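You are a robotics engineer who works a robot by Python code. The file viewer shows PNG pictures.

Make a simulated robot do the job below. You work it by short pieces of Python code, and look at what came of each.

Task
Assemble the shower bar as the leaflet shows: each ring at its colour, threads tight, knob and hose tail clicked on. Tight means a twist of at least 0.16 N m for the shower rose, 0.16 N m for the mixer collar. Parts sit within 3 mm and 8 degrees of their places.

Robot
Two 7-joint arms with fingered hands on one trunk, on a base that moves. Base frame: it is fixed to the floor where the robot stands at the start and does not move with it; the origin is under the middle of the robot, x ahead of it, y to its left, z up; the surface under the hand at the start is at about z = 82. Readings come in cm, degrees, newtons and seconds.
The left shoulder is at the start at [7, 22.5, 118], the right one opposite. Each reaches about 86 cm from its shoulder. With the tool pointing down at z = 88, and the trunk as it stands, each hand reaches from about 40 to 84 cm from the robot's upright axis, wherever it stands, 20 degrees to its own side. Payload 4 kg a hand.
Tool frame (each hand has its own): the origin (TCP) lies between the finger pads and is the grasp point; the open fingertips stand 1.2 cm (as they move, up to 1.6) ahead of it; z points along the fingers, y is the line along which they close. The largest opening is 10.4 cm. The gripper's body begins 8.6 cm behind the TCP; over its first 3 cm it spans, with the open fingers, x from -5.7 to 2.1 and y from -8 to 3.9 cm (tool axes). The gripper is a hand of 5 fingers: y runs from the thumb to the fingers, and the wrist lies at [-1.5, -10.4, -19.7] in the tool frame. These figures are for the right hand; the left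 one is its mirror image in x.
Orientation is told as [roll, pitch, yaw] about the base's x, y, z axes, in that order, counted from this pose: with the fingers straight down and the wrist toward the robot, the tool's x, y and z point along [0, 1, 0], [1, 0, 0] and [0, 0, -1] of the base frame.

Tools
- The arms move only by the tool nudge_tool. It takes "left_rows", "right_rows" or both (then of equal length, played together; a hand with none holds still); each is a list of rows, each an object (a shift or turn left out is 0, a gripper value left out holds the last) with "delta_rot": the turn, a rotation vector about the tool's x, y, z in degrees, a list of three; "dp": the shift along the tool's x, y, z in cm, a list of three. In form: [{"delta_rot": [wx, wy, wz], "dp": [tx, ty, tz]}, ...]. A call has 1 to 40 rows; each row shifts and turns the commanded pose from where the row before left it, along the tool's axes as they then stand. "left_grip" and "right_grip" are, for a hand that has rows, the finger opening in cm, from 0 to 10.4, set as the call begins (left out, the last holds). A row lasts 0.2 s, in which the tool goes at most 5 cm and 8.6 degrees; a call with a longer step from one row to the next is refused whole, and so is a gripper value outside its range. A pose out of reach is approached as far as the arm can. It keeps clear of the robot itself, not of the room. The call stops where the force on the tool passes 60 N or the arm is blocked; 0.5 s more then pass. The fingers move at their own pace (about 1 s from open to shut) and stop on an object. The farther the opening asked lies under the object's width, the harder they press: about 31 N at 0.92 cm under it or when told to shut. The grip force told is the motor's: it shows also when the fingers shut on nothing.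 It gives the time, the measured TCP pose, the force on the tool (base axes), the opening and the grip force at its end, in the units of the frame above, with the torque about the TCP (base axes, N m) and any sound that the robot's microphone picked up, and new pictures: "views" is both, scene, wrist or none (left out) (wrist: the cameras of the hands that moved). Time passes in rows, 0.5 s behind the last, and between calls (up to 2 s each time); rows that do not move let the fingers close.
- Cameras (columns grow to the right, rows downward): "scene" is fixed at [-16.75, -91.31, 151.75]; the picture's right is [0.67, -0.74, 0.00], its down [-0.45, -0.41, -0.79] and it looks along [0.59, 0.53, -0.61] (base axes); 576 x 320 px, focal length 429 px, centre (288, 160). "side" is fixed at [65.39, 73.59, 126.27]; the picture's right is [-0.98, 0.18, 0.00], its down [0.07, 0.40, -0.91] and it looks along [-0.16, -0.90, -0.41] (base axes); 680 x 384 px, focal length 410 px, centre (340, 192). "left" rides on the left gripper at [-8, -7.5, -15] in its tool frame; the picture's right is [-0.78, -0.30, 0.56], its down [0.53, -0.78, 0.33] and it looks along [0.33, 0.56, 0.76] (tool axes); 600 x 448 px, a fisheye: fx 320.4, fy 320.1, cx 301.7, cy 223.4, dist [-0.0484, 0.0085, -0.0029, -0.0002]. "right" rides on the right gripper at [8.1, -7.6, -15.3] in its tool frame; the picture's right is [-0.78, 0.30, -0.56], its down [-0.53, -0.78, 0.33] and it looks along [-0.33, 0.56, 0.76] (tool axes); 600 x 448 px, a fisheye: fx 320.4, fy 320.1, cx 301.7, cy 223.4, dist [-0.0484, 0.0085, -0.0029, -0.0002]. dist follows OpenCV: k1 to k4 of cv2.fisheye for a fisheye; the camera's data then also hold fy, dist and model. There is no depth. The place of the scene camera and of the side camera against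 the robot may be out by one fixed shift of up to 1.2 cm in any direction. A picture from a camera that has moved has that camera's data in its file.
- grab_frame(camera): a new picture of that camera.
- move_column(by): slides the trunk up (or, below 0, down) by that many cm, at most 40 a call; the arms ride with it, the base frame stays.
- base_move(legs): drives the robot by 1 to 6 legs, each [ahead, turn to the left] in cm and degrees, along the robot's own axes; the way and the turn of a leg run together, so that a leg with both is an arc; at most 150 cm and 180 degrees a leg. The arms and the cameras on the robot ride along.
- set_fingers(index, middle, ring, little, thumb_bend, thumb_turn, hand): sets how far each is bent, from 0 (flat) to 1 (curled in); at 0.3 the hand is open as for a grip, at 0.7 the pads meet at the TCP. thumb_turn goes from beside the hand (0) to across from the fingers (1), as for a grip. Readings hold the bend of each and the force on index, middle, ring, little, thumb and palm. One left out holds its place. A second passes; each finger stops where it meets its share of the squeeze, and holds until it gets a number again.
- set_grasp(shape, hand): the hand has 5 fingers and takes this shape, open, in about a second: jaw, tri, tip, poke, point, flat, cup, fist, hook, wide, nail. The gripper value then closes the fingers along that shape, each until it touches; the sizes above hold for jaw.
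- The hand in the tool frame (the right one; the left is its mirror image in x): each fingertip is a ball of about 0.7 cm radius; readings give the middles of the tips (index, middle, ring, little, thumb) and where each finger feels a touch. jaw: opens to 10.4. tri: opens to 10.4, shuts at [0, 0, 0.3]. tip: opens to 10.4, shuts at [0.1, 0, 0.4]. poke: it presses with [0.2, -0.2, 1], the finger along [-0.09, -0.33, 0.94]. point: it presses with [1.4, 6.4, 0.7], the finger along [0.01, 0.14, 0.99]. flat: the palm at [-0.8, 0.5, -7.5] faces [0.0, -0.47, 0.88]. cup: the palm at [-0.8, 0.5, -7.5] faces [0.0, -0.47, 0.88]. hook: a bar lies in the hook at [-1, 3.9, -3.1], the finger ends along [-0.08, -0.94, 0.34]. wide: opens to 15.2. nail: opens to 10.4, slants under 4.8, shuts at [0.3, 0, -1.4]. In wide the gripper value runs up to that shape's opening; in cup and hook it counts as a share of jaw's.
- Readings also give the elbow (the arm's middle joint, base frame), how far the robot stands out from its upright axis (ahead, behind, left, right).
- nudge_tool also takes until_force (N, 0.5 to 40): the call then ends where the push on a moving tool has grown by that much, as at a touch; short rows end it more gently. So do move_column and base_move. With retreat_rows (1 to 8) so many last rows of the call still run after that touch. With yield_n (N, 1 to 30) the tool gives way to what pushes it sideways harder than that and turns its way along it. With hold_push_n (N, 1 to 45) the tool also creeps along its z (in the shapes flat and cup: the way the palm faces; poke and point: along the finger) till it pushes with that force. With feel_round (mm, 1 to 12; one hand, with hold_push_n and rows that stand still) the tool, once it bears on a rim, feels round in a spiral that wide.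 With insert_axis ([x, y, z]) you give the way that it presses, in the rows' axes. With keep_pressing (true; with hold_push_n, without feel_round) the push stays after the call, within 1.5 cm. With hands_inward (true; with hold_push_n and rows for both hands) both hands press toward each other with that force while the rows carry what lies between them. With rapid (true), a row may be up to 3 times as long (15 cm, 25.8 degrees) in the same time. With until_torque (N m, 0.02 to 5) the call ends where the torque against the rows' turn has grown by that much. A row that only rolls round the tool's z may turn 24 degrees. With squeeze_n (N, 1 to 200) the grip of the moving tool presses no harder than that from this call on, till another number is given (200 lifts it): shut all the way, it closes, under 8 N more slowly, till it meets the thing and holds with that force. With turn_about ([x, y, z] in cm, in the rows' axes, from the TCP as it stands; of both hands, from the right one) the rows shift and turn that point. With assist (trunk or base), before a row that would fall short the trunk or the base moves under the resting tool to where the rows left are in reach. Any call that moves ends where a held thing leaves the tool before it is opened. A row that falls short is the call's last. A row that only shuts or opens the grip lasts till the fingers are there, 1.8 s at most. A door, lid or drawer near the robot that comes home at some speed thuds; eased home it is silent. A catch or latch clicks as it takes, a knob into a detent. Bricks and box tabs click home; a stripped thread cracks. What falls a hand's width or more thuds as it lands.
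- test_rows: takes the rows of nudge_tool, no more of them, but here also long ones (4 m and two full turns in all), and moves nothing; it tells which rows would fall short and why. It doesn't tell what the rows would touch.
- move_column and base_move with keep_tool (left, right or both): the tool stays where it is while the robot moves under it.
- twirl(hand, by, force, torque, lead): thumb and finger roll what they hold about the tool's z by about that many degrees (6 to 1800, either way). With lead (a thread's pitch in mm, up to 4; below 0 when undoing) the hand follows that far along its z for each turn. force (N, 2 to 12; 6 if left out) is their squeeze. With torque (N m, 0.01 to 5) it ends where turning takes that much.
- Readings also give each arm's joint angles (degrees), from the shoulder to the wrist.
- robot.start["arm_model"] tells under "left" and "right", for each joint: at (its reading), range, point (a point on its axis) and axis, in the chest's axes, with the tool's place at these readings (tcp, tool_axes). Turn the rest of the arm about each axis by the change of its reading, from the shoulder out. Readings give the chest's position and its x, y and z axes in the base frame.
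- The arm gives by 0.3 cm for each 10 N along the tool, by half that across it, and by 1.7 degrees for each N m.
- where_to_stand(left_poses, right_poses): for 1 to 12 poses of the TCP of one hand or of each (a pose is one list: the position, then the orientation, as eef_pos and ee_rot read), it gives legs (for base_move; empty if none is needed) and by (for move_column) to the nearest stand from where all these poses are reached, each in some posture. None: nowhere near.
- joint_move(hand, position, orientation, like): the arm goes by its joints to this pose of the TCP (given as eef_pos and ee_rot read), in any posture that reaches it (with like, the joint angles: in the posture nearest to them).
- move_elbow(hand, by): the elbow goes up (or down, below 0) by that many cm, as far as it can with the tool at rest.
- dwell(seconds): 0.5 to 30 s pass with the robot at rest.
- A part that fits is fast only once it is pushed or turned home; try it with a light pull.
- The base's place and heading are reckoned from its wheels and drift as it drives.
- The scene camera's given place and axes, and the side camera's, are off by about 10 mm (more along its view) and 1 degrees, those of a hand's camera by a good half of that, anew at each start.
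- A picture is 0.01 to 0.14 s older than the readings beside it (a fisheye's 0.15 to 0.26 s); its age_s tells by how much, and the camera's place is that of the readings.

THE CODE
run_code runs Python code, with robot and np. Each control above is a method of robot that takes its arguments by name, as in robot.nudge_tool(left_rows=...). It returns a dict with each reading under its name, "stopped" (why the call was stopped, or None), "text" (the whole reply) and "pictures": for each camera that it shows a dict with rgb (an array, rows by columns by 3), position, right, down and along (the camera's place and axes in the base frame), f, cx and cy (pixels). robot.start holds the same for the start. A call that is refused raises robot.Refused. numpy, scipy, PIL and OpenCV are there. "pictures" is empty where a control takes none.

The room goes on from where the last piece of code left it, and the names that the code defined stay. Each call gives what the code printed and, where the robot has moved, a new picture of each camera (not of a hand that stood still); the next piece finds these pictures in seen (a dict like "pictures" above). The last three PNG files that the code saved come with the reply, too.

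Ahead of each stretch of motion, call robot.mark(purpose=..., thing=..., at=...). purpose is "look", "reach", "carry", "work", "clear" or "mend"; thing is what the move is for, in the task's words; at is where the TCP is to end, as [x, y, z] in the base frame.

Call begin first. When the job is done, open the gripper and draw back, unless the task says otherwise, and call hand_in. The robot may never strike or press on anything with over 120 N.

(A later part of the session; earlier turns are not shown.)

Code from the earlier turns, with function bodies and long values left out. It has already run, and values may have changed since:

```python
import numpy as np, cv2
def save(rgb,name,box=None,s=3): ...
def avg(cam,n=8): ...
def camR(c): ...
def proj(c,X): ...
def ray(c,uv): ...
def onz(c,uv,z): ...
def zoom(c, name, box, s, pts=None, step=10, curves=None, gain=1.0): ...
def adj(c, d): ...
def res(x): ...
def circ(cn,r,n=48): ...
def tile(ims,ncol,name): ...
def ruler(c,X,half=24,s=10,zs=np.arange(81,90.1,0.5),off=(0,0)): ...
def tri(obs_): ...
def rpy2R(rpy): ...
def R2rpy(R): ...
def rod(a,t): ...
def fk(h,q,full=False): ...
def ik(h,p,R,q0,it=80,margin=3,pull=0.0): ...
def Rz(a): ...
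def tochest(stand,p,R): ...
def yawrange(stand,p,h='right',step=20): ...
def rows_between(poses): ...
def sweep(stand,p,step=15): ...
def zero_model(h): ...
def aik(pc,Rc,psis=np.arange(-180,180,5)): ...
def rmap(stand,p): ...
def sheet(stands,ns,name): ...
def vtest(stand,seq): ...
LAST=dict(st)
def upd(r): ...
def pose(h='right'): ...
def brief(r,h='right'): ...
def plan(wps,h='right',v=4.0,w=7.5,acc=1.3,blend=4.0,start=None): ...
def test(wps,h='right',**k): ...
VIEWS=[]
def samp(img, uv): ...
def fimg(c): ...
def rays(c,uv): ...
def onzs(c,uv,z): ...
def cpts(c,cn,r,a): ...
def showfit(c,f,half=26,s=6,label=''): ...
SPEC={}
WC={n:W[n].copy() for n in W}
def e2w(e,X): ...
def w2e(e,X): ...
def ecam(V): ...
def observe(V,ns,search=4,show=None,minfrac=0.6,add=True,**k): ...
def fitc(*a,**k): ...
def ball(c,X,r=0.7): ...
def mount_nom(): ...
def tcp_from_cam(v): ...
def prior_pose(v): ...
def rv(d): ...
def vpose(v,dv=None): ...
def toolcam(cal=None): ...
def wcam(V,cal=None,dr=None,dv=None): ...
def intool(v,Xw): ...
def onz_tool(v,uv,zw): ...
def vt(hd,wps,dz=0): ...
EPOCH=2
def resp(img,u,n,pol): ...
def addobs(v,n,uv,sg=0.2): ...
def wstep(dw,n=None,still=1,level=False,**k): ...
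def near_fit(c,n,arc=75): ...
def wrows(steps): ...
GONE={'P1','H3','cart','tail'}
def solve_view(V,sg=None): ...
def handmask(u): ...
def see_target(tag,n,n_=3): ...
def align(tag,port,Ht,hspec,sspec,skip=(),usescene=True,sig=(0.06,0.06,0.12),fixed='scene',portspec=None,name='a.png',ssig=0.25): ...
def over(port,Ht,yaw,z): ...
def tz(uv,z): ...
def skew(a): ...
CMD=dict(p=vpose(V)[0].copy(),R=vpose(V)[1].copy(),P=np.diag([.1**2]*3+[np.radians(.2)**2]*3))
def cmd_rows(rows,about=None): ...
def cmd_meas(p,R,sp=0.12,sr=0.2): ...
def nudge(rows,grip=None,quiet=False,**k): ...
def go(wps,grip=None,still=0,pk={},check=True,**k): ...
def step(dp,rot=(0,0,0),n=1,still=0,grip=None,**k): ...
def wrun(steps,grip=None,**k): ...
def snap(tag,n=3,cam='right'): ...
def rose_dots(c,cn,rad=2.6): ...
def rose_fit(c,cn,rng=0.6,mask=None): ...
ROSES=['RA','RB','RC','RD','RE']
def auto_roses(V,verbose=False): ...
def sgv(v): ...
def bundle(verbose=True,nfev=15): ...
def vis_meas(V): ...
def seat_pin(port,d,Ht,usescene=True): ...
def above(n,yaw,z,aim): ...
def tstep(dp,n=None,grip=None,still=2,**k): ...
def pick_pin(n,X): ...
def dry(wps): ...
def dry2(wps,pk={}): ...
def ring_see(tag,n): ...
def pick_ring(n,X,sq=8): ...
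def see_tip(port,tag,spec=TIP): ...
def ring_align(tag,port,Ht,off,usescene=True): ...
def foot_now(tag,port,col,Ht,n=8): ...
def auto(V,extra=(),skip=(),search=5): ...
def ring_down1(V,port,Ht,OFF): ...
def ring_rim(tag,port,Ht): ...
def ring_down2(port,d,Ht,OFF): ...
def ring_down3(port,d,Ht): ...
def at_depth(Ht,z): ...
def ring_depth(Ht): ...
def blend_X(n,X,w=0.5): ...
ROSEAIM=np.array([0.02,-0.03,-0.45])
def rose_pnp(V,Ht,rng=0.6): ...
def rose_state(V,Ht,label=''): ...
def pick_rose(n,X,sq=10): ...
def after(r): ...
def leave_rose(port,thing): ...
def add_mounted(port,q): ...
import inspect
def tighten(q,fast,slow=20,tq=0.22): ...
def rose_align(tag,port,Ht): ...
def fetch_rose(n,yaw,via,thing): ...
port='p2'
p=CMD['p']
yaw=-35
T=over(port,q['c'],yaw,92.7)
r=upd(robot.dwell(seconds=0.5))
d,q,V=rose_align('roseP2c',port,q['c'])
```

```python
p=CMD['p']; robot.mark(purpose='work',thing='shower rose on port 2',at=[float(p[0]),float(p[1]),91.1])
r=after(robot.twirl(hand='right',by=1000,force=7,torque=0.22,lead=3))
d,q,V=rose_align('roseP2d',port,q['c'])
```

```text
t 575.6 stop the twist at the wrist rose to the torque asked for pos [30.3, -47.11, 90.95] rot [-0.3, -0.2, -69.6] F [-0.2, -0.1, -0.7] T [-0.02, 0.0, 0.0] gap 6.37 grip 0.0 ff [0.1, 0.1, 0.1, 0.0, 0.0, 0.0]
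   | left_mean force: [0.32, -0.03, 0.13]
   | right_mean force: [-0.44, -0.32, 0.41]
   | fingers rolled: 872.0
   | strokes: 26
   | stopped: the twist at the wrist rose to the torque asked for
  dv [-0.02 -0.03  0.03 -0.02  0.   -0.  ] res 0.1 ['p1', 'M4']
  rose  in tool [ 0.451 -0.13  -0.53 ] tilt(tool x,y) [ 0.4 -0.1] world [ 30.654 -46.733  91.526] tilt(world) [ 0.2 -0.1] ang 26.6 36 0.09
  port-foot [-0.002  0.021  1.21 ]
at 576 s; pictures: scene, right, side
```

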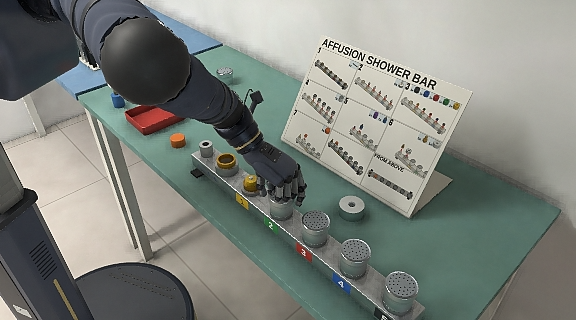

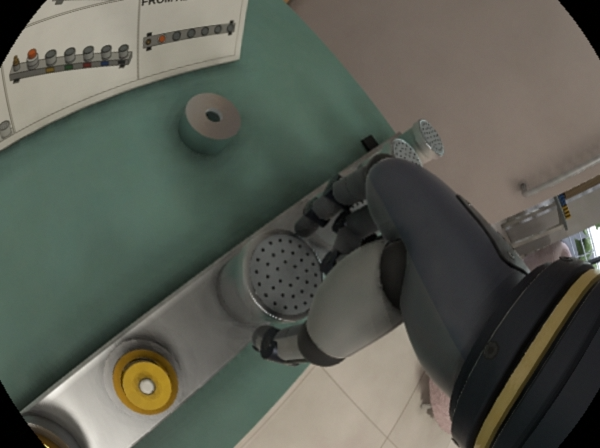

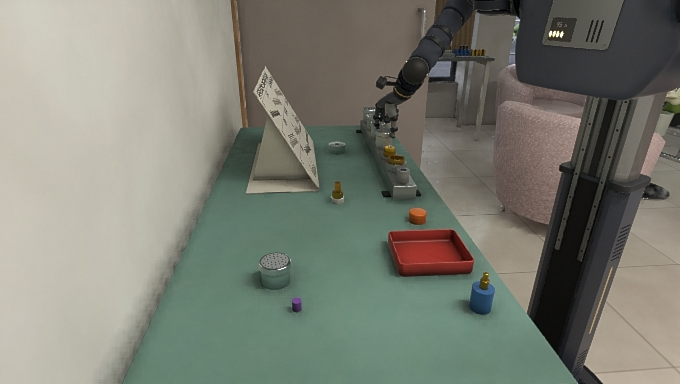

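```python
add_mounted('p2',q); SPEC.pop('p2',None)
p=CMD['p']; via=[([44,-30,95.8],-18),([52,-11,95.8],0)]
res={}
for yaw in (15,22,30):
    T=above('RA',yaw,89.3,ROSEAIM); res[yaw]=dry2([(np.r_[p[:2],95.8],None)]+via+[([T[0],T[1],94.5],yaw),(T,yaw),(T-[0,0,3.3],yaw)],dict(blend=4,v=4.5,w=8)); print(yaw,res[yaw])
assert res[22][1]=='ok'
V,q=fetch_rose('RA',22,via,'shower rose for port 1')
```

```text
15 (24, 'ok')
22 (24, 'ok')
30 (24, 'ok')
t 580.8 stop None pos [66.77, 12.45, 89.27] rot [0.2, 0.0, 22.2] F [0.2, -0.1, 0.5] T [0.06, 0.02, 0.01] gap 6.76 grip 0.0 ff [0.1, 0.1, 0.1, 0.1, 0.0, 0.0]
   | left_mean force: [0.12, -0.14, 0.4]
   | right_mean force: [0.41, 0.09, -0.1]
   | right joints allow a turn about the tool's z of: [80.0, -20.0]
   cmd [66.69 12.32 89.3 ] [ 0.1  0.  22.1] reading-cmd [ 0.    0.26 -0.03  0.19  0.08  0.2 ]
[76.8, 23.8, -107.6, 71.1, 45.9, -45.4, 72.4]
  dv [ 0.08 -0.01  0.02  0.   -0.01 -0.01] res 0.1 ['purple', 'RA']
[-0.17  -0.111  2.822]
t 582.1 stop None pos [66.78, 12.02, 85.96] rot [0.2, -0.1, 22.2] F [0.9, 0.2, -0.5] T [0.03, -0.01, 0.01] gap 6.76 grip 0.0 ff [0.1, 0.0, 0.1, 0.2, 0.1, 0.0]
   | left_mean force: [0.25, -0.47, 0.26]
   | right_mean force: [-0.14, 0.46, -0.09]
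   | right joints allow a turn about the tool's z of: [70.0, -20.0]
   cmd [66.75 12.14 86.04] [ 0.1  0.  22.1] reading-cmd [ 0.04 -0.15 -0.1   0.15 -0.07  0.09]
  dv [-0.04  0.04  0.02 -0.02  0.01  0.05] res 0.6 ['purple', 'RA']
  rose  in tool [ 0.061  0.089 -0.438] tilt(tool x,y) [-0.2 -0.2] world [66.655 12.341 86.493] tilt(world) [-0.  -0.1] ang 34.8 34 0.19
t 583.6 stop None pos [66.78, 11.99, 86.0] rot [0.1, 0.0, 22.1] F [1.0, -0.2, -0.4] T [0.0, 0.01, 0.04] gap 4.87 grip 9.8 ff [9.3, 0.0, 0.0, 0.0, 9.2, 0.0]
   | left_mean force: [0.14, 0.05, 0.05]
   | right_mean force: [0.06, -0.07, -0.09]
   | right_touch: [[0.16, 2.69, 0.5], -, -, -, [0.08, -2.67, 0.4]]
   | right joints allow a turn about the tool's z of: [70.0, -20.0]
[[-0.02, 3.27, 0.48], [-0.79, -0.27, -5.25], [-2.48, -0.64, -5.85], [-3.55, -0.73, -6.57], [0.05, -3.35, 0.38]]
  rose  in tool [ 0.158 -0.019 -0.432] tilt(tool x,y) [-0.2 -0.1] world [66.518 12.39  86.487] tilt(world) [-0.  -0.1] ang 35.0 34 0.1
at 584 s; pictures: scene, right, side, a.png
```

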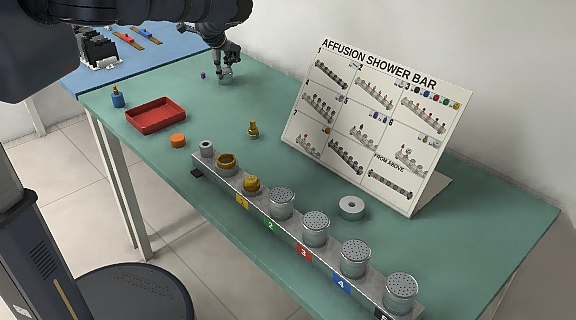

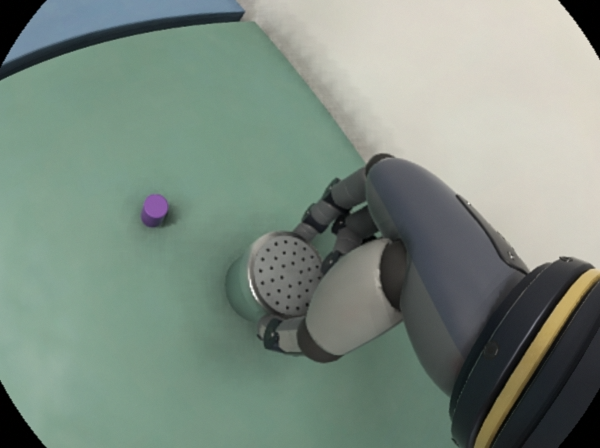

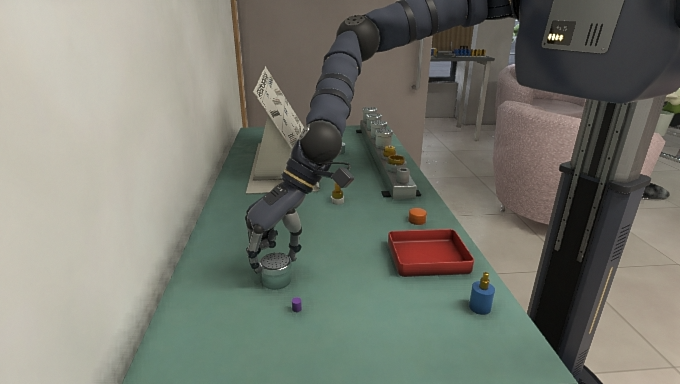

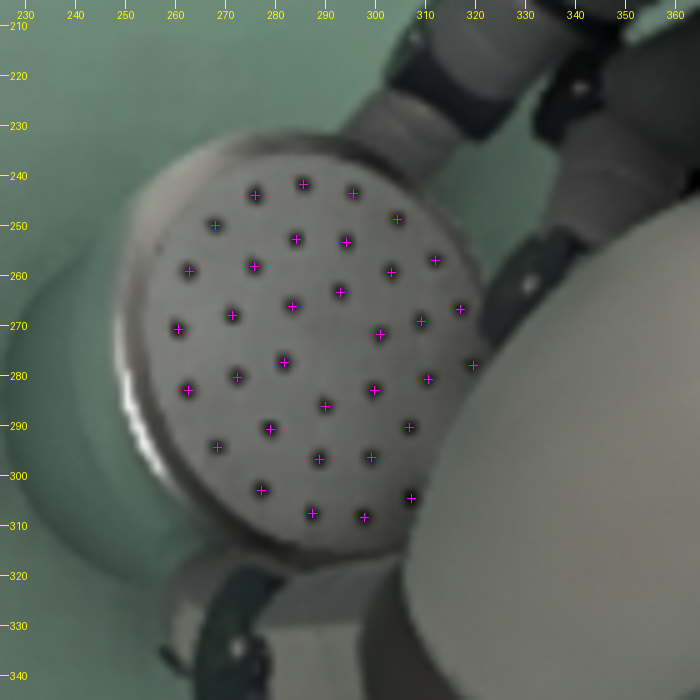

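```python
port='p1'; p=CMD['p']
for yaw in (15,8,0,-10,-20):
  for via in ([([46,-26,95],3)],[([47,-20,95],5),([40,-38,95],yaw)]):
    T=over(port,q['c'],yaw,92.7); T2=T.copy();T2[2]=91.0
    wps=[(p+[0,0,8],22)]+via+[([T[0],T[1],95.5],yaw),(T,yaw)]
    print(yaw,len(via),dry2(wps,dict(blend=3,v=3.8)),[dry(wps+[(T2,yaw),(T2,yaw+dy)])[:60] for dy in (20,-30,-50)])
```

```text
15 1 (22, 'ok') ['ok', 'ok', 'ok']
15 2 (23, 'ok') ['ok', 'ok', 'ok']
8 1 (22, 'ok') ['ok', 'ok', 'ok']
8 2 (23, 'ok') ['ok', 'ok', 'ok']
0 1 (22, 'ok') ['ok', 'ok', 'ok']
0 2 (23, 'ok') ['ok', 'ok', 'ok']
-10 1 (22, 'ok') ['ok', 'ok', 'ok']
-10 2 (23, 'ok') ['ok', 'ok', 'ok']
-20 1 (22, ' row 19 (row 19: joint 4 at its end (1 is at the shoulder); short by 3.8 cm and 5.0 degrees; another posture of the arm re') [' row 3 (row 3: joint 4 at its end (1 is at the shoulder); sh', ' row 3 (row 3: joint 4 at its end (1 is at the shoulder); sh', ' row 3 (row 3: joint 4 at its end (1 is at the shoulder); sh']
-20 2 (23, ' row 21 (row 21: joint 4 at its end (1 is at the shoulder); short by 0.8 cm and 0.0 degrees; another posture of the arm re') [' row 4 (row 4: joint 4 at its end (1 is at the shoulder); sh', ' row 4 (row 4: joint 4 at its end (1 is at the shoulder); sh', ' row 4 (row 4: joint 4 at its end (1 is at the shoulder); sh']
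at 584 s; pictures: scene, side
```

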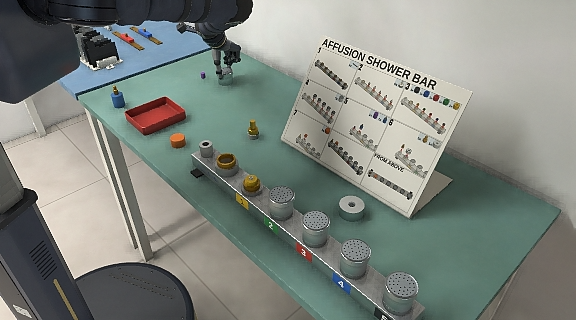

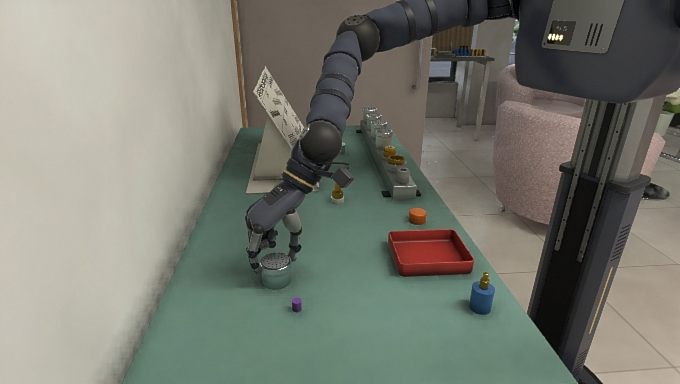

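```python
yaw=8; T=over(port,q['c'],yaw,92.7)
robot.mark(purpose='carry',thing='shower rose for port 1',at=[float(T[0]),float(T[1]),91.7])
r=go([(p+[0,0,8],22),([46,-26,95.2],3),([T[0],T[1],95.7],yaw),(T,yaw)],pk=dict(blend=3,v=3.8),still=2)
print(r['right_joint angles'])
d,q,V=rose_align('roseP1',port,q['c'])
```

```text
t 588.6 stop None pos [31.75, -37.03, 92.8] rot [0.0, -0.2, 8.2] F [-0.8, -0.2, -1.6] T [0.02, 0.02, 0.01] gap 4.76 grip 11.0 ff [9.0, 0.0, 0.0, 0.0, 9.1, 0.1]
   | left_mean force: [0.09, -0.13, -0.11]
   | right_mean force: [-0.02, 0.02, -1.91]
   | right_touch: [[0.07, 2.68, 0.46], -, -, -, [0.02, -2.67, 0.35]]
   | right joints allow a turn about the tool's z of: [40.0, -270.0]
   cmd [ 31.68 -37.05  92.72] [-0. -0.  8.] reading-cmd [ 0.1   0.02  0.1   0.03 -0.2   0.2 ]
[72.3, 135.7, -131.3, 134.5, 0.9, -15.6, 70.7]
  dv [ 0.04 -0.05 -0.03  0.23 -0.01 -0.05] res 0.7 ['inlet', 'knob', 'mixer', 'M3', 'M2']
  rose  in tool [ 0.127 -0.016 -0.328] tilt(tool x,y) [-1. -0.] world [ 31.661 -36.902  93.106] tilt(world) [ 0.3 -0.8] ang 21.5 34 0.11
  port-foot [-0.108  0.184 -0.373]
at 589 s; pictures: scene, right, side
```

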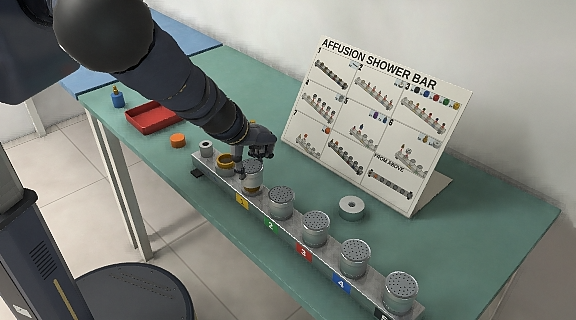

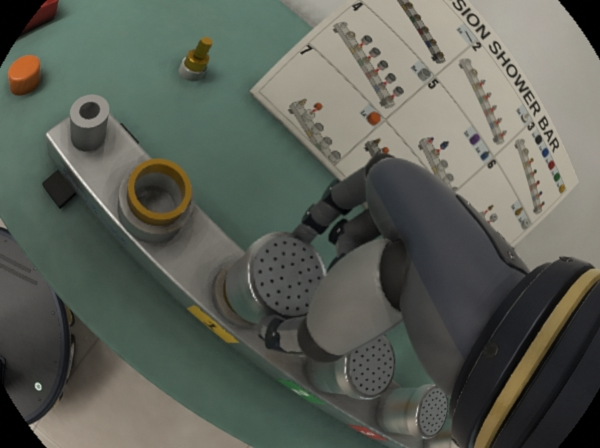

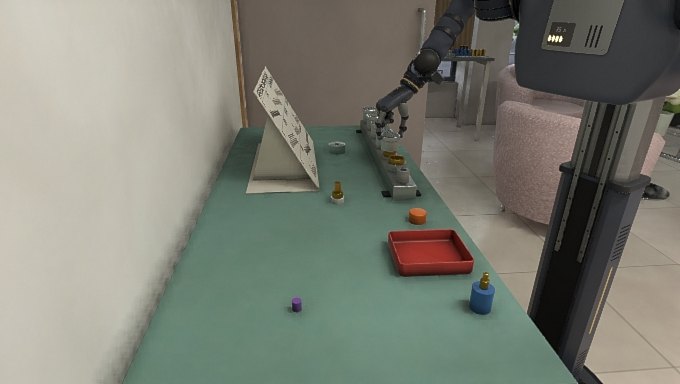

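```python
r=wrun([[d[0]*.85,d[1]*.85,-0.12],[0,0,0],[0,0,0]])
d,q,V=rose_align('roseP1b',port,q['c'])
```

```text
t 589.3 stop None pos [31.67, -37.06, 92.65] rot [0.0, -0.1, 8.2] F [-0.3, -0.2, -1.6] T [0.04, 0.03, -0.01] gap 4.76 grip 9.9 ff [9.0, 0.1, 0.0, 0.0, 9.0, 0.1]
   | left_mean force: [-0.01, -0.1, -0.29]
   | right_mean force: [0.1, 0.0, -0.73]
   | right_touch: [[0.17, 2.72, 0.56], -, -, -, [0.03, -2.78, 0.37]]
   | right joints allow a turn about the tool's z of: [40.0, -270.0]
   cmd [ 31.62 -36.94  92.61] [-0.  -0.   8.1] reading-cmd [ 0.07 -0.14  0.04  0.04 -0.08  0.15]
  dv [-0.03 -0.02  0.02  0.03  0.   -0.04] res 0.4 ['inlet', 'knob', 'mixer', 'M3', 'M2']
  rose  in tool [ 0.13  -0.018 -0.335] tilt(tool x,y) [-1.   0.1] world [ 31.503 -36.767  92.971] tilt(world) [ 0.4 -0.9] ang 21.5 34 0.11
  port-foot [ 0.045  0.052 -0.237]
at 589 s; pictures: scene, side
```

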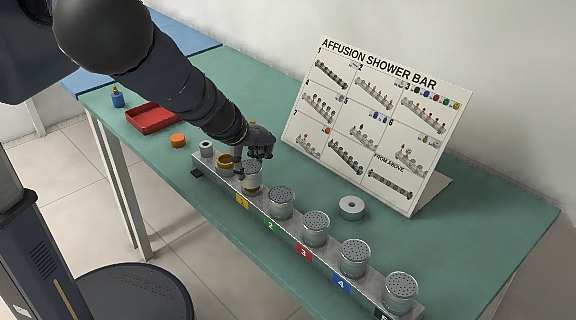

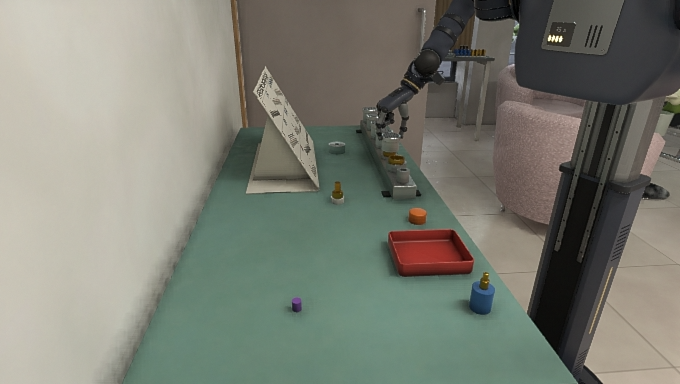

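```python
r=wrun([[d[0]*.8,d[1]*.8,-0.1]]+[[0,0,-0.1]]*13,until_force=3.0)
r=upd(robot.dwell(seconds=0.5)); brief(r)
d,q,V=rose_align('roseP1c',port,q['c'])
```

```text
t 591.8 stop stopped in row 10 (right hand): the force on the tool changed by as much as was asked; the commanded pose now lies on the row's line, as far along as the tool got pos [31.78, -36.93, 91.75] rot [0.0, -0.1, 8.2] F [0.6, -1.5, -2.3] T [0.01, 0.04, 0.06] gap 4.78 grip 10.5 ff [9.0, 0.0, 0.1, 0.0, 8.7, 0.0]
   | right_touch: [[0.02, 2.69, 0.54], -, -, -, [0.06, -2.78, 0.42]]
   | right joints allow a turn about the tool's z of: [40.0, -280.0]
   | stopped in row 10 (right hand): the force on the tool changed by as much as was asked; the commanded pose now lies on the row's line, as far along as the tool got
   cmd [ 31.66 -36.91  91.75] [-0.  -0.   8.1] reading-cmd [ 0.13 -0.02  0.    0.04 -0.06  0.12]
t 592.3 stop None pos [31.79, -36.91, 91.76] rot [-0.1, -0.1, 8.2] F [0.5, -2.6, -1.8] T [-0.01, -0.01, 0.01] gap 4.78 grip 10.0 ff [8.8, 0.0, 0.1, 0.0, 8.9, 0.0]
   | left_mean force: [-0.01, -0.24, 0.24]
   | right_mean force: [0.79, -1.76, -2.28]
   | right_touch: [[0.01, 2.74, 0.5], -, -, -, [0.02, -2.72, 0.43]]
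  dv [-0.02 -0.09  0.02  0.07  0.01  0.02] res 0.8 ['inlet', 'knob', 'mixer', 'M2']
  rose  in tool [ 0.126  0.002 -0.322] tilt(tool x,y) [0.2 0.1] world [ 31.599 -36.792  92.099] tilt(world) [0.3 0.2] ang 21.4 35 0.24
  port-foot [-0.04  -0.005  0.634]
at 592 s; pictures: scene, right, side
```

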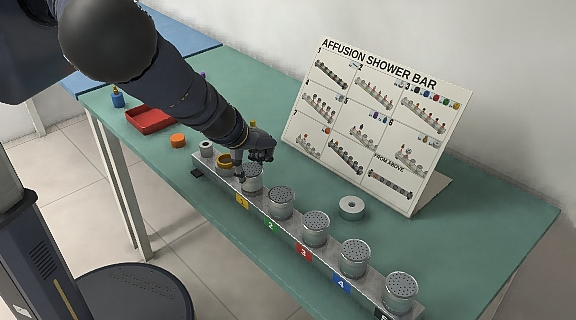

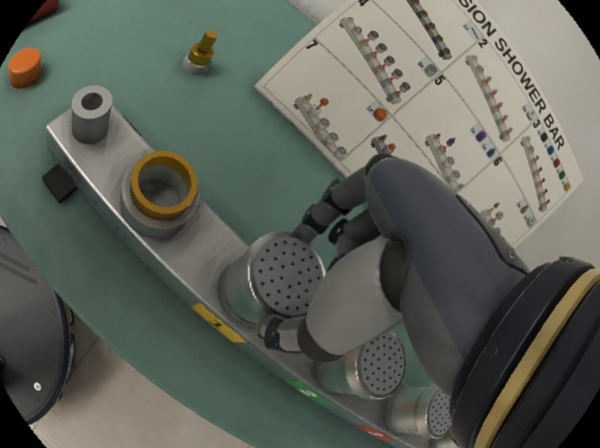

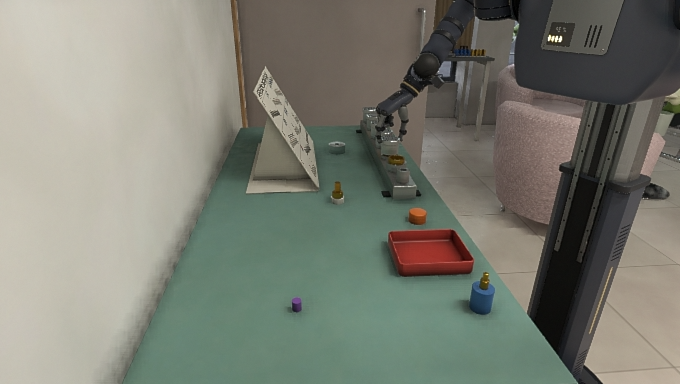

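```python
p=CMD['p']; robot.mark(purpose='work',thing='shower rose on port 1',at=[float(p[0]),float(p[1]),91.1])
r=after(robot.twirl(hand='right',by=1000,force=7,torque=0.22,lead=3))
d,q,V=rose_align('roseP1d',port,q['c'])
```

```text
t 664.6 stop the twist at the wrist rose to the torque asked for pos [31.57, -37.01, 90.89] rot [0.4, 0.0, 49.1] F [-0.3, 0.4, 0.4] T [-0.01, 0.04, -0.01] gap 6.4 grip 0.1 ff [0.0, 0.1, 0.0, 0.0, 0.1, 0.0]
   | left_mean force: [-0.06, 0.18, 0.09]
   | right_mean force: [0.38, 0.01, 0.41]
   | fingers rolled: 889.0
   | strokes: 27
   | stopped: the twist at the wrist rose to the torque asked for
  dv [-0.02  0.08  0.07  0.07 -0.05 -0.03] res 0.4 ['collar', 'inlet', 'knob', 'M2']
  rose  in tool [-0.094  0.094 -0.409] tilt(tool x,y) [-0.6  0.1] world [ 31.642 -36.783  91.436] tilt(world) [0.2 0. ] ang 21.3 33 0.15
  port-foot [-0.078 -0.     1.297]
at 665 s; pictures: scene, right, side
```

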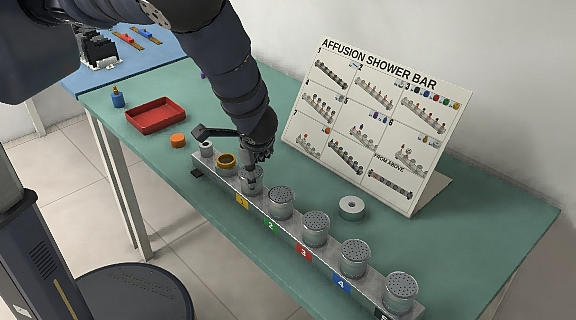

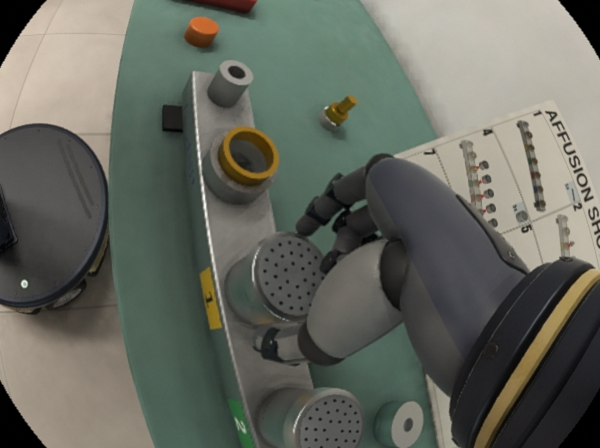

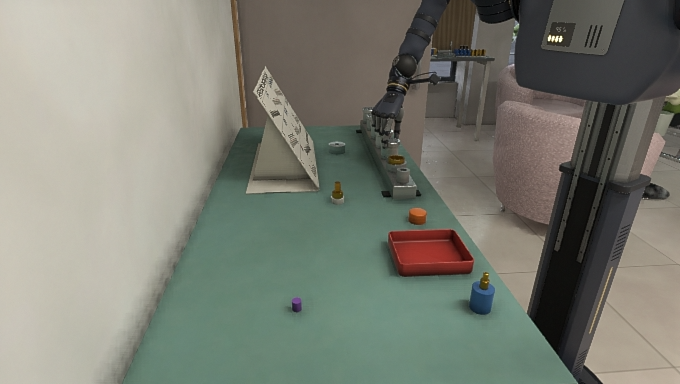

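```python
add_mounted('p1',q); SPEC.pop('p1',None)
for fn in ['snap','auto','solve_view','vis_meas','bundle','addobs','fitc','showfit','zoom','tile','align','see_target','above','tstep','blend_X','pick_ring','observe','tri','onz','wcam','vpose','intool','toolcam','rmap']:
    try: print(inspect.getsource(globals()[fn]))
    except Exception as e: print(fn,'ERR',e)
print(SPEC); print(ROSES,GONE); print({k:v.round(2) for k,v in WC.items()}); print(list(VIEWS.keys()) if isinstance(VIEWS,dict) else len(VIEWS))
```

```text
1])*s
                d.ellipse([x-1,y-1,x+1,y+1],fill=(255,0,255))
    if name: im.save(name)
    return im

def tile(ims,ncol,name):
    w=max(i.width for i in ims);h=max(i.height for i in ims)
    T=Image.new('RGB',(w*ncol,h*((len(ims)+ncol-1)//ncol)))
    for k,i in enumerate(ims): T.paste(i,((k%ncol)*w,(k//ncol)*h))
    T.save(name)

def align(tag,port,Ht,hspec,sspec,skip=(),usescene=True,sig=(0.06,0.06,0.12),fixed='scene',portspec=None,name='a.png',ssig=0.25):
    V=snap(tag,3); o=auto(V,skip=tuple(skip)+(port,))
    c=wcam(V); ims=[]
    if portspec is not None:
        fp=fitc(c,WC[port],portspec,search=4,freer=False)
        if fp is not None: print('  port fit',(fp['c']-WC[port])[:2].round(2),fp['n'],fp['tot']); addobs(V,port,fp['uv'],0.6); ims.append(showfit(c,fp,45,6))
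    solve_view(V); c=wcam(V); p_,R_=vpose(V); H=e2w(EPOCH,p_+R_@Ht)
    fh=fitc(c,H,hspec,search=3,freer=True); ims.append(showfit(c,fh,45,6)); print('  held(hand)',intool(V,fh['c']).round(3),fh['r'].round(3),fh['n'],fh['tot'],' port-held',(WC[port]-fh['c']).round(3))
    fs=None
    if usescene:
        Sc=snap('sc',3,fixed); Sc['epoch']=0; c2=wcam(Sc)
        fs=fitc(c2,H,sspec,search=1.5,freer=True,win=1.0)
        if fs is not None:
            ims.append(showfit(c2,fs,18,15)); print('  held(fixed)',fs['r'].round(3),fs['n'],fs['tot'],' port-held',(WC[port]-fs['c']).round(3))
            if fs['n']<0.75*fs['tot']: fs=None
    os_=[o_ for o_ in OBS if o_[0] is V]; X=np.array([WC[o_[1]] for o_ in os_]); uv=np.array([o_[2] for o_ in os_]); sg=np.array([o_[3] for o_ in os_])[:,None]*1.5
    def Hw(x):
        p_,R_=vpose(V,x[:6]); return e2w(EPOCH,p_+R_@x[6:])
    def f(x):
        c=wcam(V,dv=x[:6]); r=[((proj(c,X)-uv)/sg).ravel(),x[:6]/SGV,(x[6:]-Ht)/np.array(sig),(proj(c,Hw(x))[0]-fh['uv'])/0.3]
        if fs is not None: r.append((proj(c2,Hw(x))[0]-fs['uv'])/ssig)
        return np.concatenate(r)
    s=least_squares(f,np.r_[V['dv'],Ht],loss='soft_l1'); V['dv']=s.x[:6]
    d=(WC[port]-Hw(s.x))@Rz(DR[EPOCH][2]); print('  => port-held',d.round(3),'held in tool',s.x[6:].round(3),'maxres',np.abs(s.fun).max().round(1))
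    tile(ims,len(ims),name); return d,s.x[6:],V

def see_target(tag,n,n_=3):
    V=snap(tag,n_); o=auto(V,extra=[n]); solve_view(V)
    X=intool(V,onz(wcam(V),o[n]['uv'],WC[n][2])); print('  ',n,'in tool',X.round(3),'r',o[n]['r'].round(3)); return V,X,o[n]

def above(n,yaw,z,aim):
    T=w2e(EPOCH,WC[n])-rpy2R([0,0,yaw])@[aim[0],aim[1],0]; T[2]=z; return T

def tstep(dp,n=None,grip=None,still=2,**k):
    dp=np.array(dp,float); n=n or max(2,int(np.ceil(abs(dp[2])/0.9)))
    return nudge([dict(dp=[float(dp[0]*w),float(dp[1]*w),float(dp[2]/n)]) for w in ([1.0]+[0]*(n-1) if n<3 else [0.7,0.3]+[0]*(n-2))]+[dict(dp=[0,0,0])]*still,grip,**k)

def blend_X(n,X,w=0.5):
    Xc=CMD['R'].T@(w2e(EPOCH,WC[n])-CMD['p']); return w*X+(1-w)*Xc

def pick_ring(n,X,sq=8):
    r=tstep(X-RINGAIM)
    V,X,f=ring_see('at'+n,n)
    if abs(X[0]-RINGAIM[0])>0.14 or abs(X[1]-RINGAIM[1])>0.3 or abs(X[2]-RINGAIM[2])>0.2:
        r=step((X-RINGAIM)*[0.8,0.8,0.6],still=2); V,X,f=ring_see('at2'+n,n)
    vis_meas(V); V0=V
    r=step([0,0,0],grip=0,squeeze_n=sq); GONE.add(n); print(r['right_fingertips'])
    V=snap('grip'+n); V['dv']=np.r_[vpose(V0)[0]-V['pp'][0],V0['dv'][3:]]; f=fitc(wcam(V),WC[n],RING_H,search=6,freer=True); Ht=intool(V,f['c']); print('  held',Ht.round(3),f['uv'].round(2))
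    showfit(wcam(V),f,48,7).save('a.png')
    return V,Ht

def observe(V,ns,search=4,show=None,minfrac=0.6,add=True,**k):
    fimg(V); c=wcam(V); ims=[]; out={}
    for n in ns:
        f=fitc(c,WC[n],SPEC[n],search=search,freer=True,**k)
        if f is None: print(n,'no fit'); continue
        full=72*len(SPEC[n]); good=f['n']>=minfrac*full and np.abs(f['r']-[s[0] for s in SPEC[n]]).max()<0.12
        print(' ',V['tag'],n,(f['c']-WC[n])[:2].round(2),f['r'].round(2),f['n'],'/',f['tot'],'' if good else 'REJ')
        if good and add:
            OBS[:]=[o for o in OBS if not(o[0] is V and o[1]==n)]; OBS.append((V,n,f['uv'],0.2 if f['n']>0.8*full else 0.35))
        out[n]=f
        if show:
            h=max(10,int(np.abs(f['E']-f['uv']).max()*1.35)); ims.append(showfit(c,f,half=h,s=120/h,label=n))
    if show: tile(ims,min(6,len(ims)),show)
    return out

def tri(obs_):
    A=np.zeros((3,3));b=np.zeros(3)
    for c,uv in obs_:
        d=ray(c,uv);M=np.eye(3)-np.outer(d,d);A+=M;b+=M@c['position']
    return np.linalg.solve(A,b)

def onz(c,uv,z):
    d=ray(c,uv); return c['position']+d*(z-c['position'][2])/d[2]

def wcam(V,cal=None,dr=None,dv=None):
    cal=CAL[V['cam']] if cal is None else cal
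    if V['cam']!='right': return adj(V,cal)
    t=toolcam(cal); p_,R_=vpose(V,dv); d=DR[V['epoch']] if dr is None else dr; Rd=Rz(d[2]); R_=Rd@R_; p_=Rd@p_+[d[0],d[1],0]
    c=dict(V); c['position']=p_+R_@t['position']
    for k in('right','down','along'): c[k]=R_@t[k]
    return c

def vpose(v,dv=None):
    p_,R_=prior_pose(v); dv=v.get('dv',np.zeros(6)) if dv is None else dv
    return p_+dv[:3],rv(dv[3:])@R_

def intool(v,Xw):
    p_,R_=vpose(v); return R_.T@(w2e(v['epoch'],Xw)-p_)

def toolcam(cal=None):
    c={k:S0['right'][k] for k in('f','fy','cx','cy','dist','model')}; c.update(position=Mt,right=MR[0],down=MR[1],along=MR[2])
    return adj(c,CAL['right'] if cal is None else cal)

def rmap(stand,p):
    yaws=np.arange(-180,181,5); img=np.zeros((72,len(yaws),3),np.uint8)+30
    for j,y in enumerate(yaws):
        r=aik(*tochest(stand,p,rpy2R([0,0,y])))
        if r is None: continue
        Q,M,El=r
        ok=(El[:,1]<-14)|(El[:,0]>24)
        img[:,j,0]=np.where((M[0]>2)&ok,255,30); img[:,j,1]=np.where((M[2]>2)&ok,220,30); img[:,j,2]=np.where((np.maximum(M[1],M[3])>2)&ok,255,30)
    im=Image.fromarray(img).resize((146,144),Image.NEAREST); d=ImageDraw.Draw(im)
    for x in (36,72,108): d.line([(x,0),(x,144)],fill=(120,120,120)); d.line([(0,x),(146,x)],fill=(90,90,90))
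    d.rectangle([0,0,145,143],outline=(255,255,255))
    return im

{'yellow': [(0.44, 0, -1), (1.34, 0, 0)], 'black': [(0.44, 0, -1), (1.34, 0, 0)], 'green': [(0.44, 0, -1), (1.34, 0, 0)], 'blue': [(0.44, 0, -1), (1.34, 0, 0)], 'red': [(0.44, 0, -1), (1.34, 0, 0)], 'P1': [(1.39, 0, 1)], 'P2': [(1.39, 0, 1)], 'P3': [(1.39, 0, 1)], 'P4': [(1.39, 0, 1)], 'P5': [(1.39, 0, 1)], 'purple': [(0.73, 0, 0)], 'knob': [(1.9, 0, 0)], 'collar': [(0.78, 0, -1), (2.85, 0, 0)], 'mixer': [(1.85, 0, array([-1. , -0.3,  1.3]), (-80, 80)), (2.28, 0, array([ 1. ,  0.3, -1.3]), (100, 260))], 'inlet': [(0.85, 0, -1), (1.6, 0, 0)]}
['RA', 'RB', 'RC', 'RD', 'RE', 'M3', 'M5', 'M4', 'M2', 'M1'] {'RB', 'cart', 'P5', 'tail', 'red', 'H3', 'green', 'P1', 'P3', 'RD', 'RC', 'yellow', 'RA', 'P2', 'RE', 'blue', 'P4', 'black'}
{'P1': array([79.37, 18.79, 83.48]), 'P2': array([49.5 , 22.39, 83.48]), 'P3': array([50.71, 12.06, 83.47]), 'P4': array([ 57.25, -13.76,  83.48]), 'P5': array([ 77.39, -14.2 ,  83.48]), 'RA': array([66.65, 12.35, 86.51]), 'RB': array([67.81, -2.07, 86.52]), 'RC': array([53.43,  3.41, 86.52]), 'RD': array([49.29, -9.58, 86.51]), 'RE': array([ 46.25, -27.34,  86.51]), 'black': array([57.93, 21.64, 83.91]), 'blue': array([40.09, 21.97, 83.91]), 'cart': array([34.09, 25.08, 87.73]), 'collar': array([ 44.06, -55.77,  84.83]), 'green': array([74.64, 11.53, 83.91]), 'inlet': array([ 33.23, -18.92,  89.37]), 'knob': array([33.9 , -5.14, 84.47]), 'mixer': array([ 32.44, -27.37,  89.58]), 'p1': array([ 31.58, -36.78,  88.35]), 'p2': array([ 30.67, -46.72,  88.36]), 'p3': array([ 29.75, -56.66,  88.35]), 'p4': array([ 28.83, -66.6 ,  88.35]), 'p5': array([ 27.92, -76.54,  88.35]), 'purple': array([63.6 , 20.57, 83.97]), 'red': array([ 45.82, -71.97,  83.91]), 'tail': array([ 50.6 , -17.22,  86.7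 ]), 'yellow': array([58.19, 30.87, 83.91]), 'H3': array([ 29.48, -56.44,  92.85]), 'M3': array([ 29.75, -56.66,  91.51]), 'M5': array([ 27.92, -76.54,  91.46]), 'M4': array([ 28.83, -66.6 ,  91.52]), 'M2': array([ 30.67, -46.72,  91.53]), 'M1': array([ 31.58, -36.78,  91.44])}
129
at 665 s; pictures: none, as the robot has not moved
```

```python
def gv(tag): return [v for v in VIEWS if v['tag']==tag][-1]
V1=snap('P1end',6); 
a=zoom(V1,None,(190,45,300,215),6); b=zoom(gv('roseP1c'),None,(55,75,215,245),6)
tile([a,b],2,'a.png')
zoom(gv('roseP1c'),'b.png',(250,0,590,240),4)
a=zoom(V1,None,(310,85,370,140),10); b=zoom(gv('roseP1c'),None,(170,25,230,80),10); tile([a,b],2,'c.png')
```

```text
at 665 s; pictures: a.png, b.png, c.png
```

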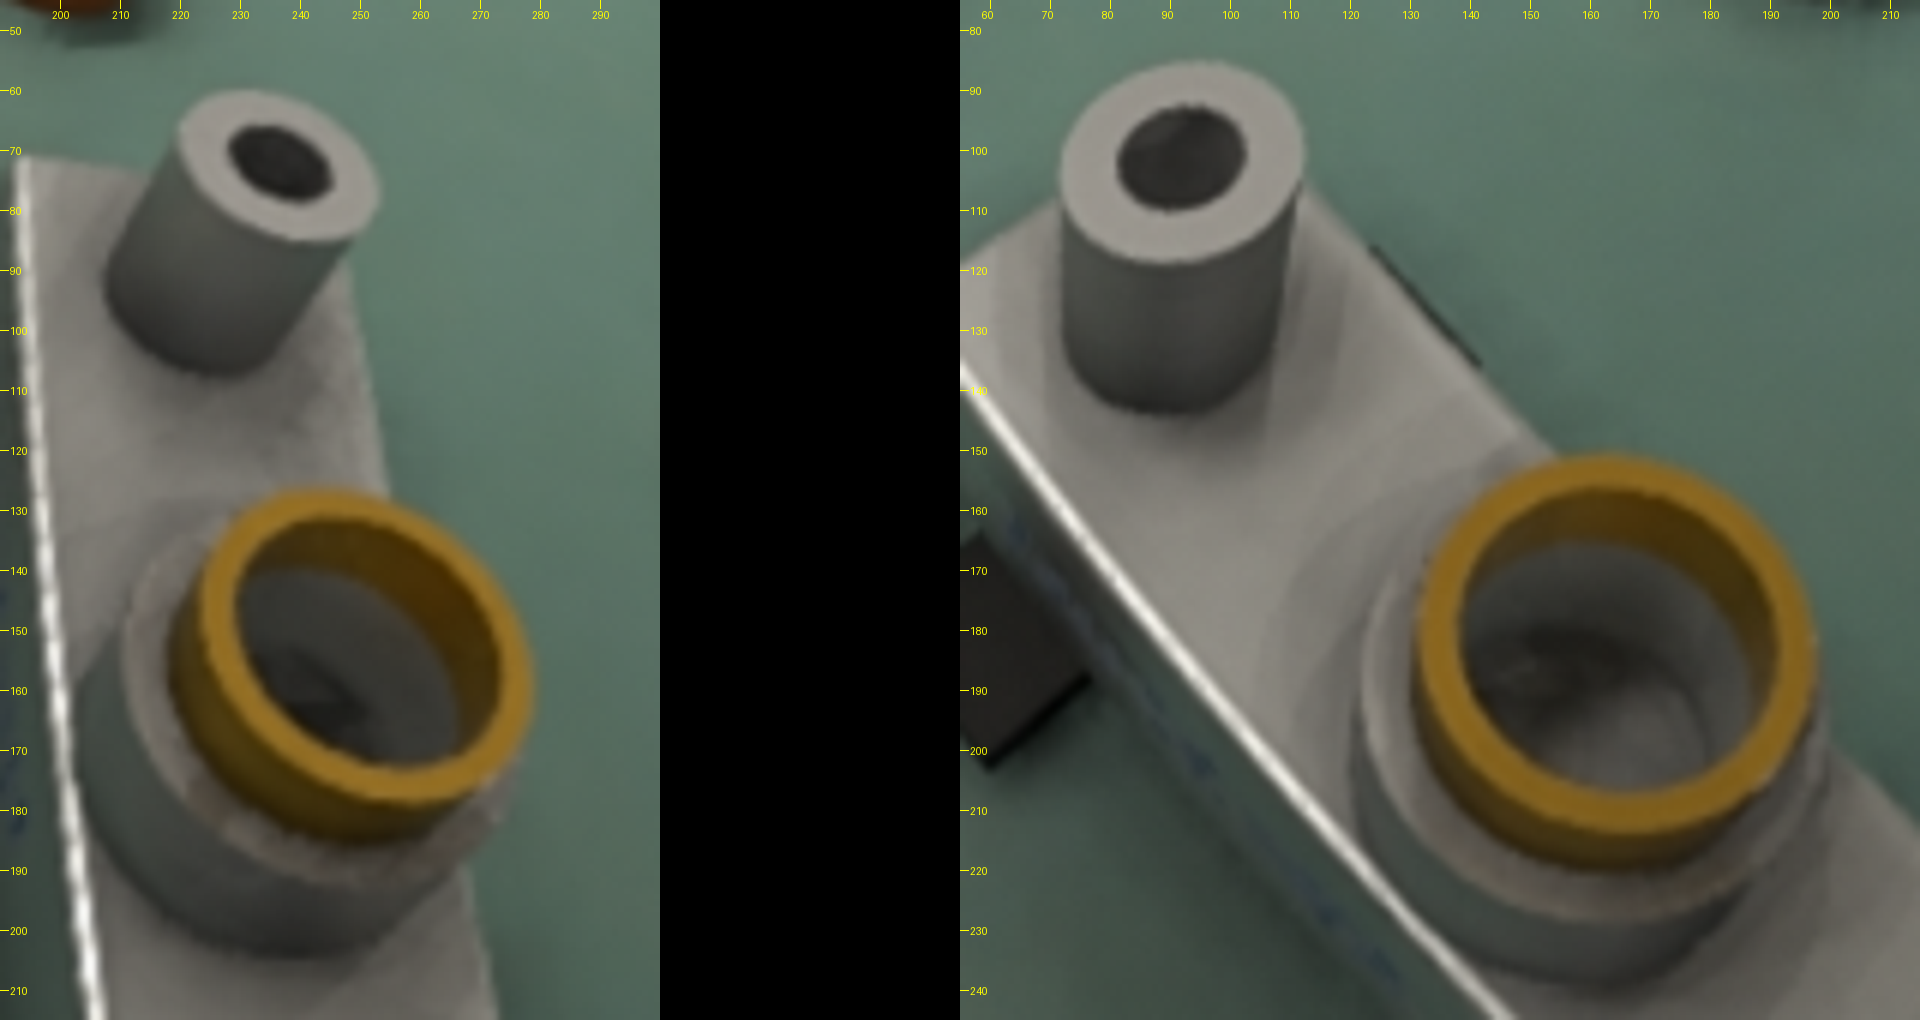

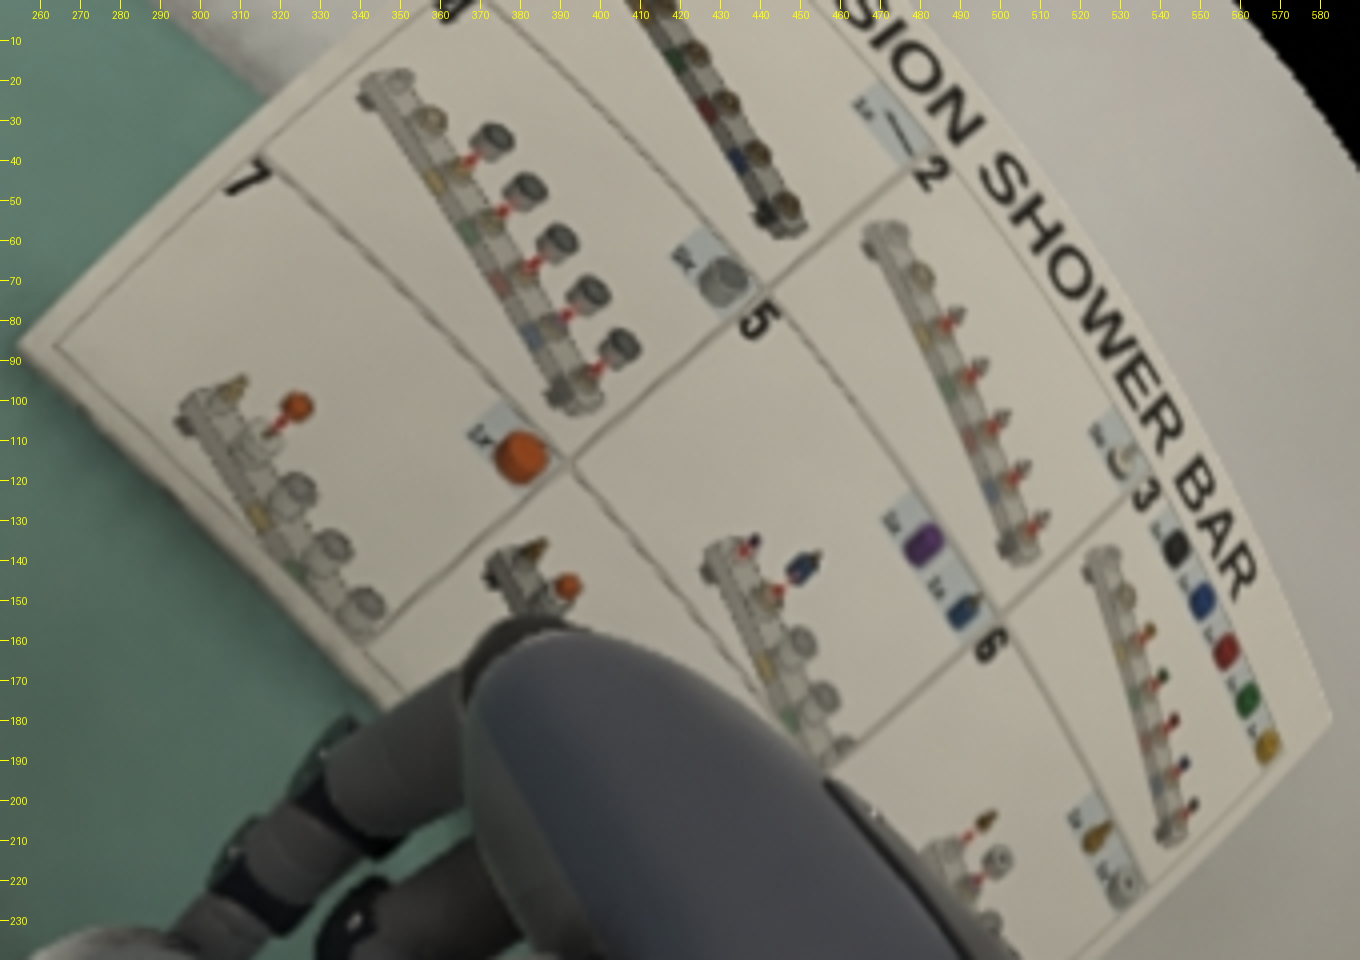

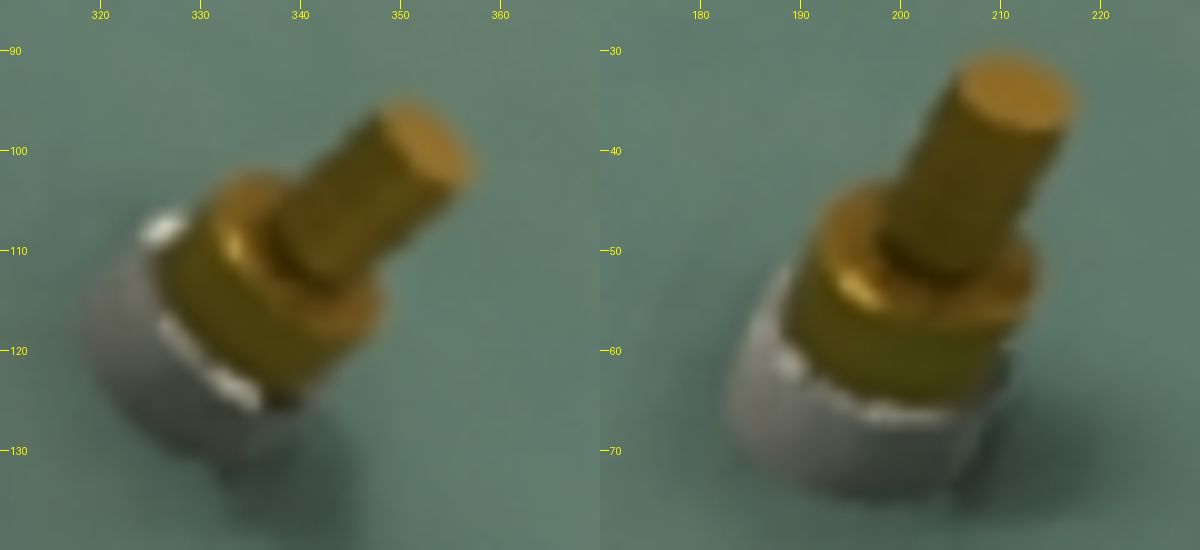

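```python
import time
t0=time.time()
auto(V1); solve_view(V1)
p=CMD['p']; print(p,R2rpy(CMD['R']),LAST['right_joint angles'],LAST['right_elbow'], [ (k,LAST[k]) for k in LAST if k.startswith(('chest','trunk'))])
up=(np.r_[p[:2],95.8],49)
for nm,z in (('inlet',90),('mixer',92),('knob',84.5),('tail',85),('cart',85),('purple',84),('collar',84.5)):
    T=w2e(EPOCH,WC[nm]); out=[]
    for yaw in (-30,0,30,50,70,90,110,130):
        a=dry([up,([46,-20,96],49),([T[0],T[1],97],yaw),([T[0],T[1],z],yaw)])
        out.append('%d:%s'%(yaw,'ok' if a=='ok' else a[:7].strip()+a[14:30]))
    print(nm,out)
print(time.time()-t0)
```

```text
dv [-0.01  0.04  0.03  0.08 -0.07 -0.02] res 3.4 ['collar', 'inlet', 'knob', 'mixer', 'M2', 'M1']
[ 31.54684049 -36.93274659  90.98576841] [ 4.16831058e-01 -3.56267942e-02  4.90305973e+01] [57.5, 122.6, -121.6, 120.7, -6.4, 15.1, 56.5] [11.13, -50.59, 137.69] [('trunk travel left (down, up)', [-79.3, 14.7]), ('chest position', [-0.01, 0.0, 129.82]), ('chest axes', [[0.9354, 0.3537, 0.0], [-0.3537, 0.9354, 0.0], [0.0, 0.0, 1.0]])]
inlet ['-30:row 3, 3: joint 4 at i', '0:row 3, 3: joint 4 at i', '30:row 3, 3: joint 4 at i', '50:row 3, 3: joint 4 at i', '70:ok', '90:ok', '110:ok', '130:ok']
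mixer ['-30:row 3, 3: joint 4 at i', '0:row 3, 3: joint 4 at i', '30:row 3 joint 4 at its ', '50:ok', '70:ok', '90:ok', '110:ok', '130:ok']
knob ['-30:row 3, 3: joint 4 at i', '0:row 3, 3: joint 4 at i', '30:row 3, 3: joint 4 at i', '50:row 3, 3: joint 4 at i', '70:row 3, 3: joint 4 at i', '90:ok', '110:ok', '130:ok']
tail ['-30:ok', '0:ok', '30:ok', '50:ok', '70:ok', '90:ok', '110:ok', '130:ok']
cart ['-30:ok', '0:ok', '30:ok', '50:ok', '70:ok', '90:ok', '110:ok', '130:ok']
purple ['-30:ok', '0:ok', '30:ok', '50:ok', '70:ok', '90:ok', '110:row 4 the arm is stre', '130:row 3, 3: joint 4 at i']
collar ['-30:ok', '0:ok', '30:ok', '50:ok', '70:ok', '90:ok', '110:ok', '130:ok']
40.06816482543945
at 665 s; pictures: scene, side
```

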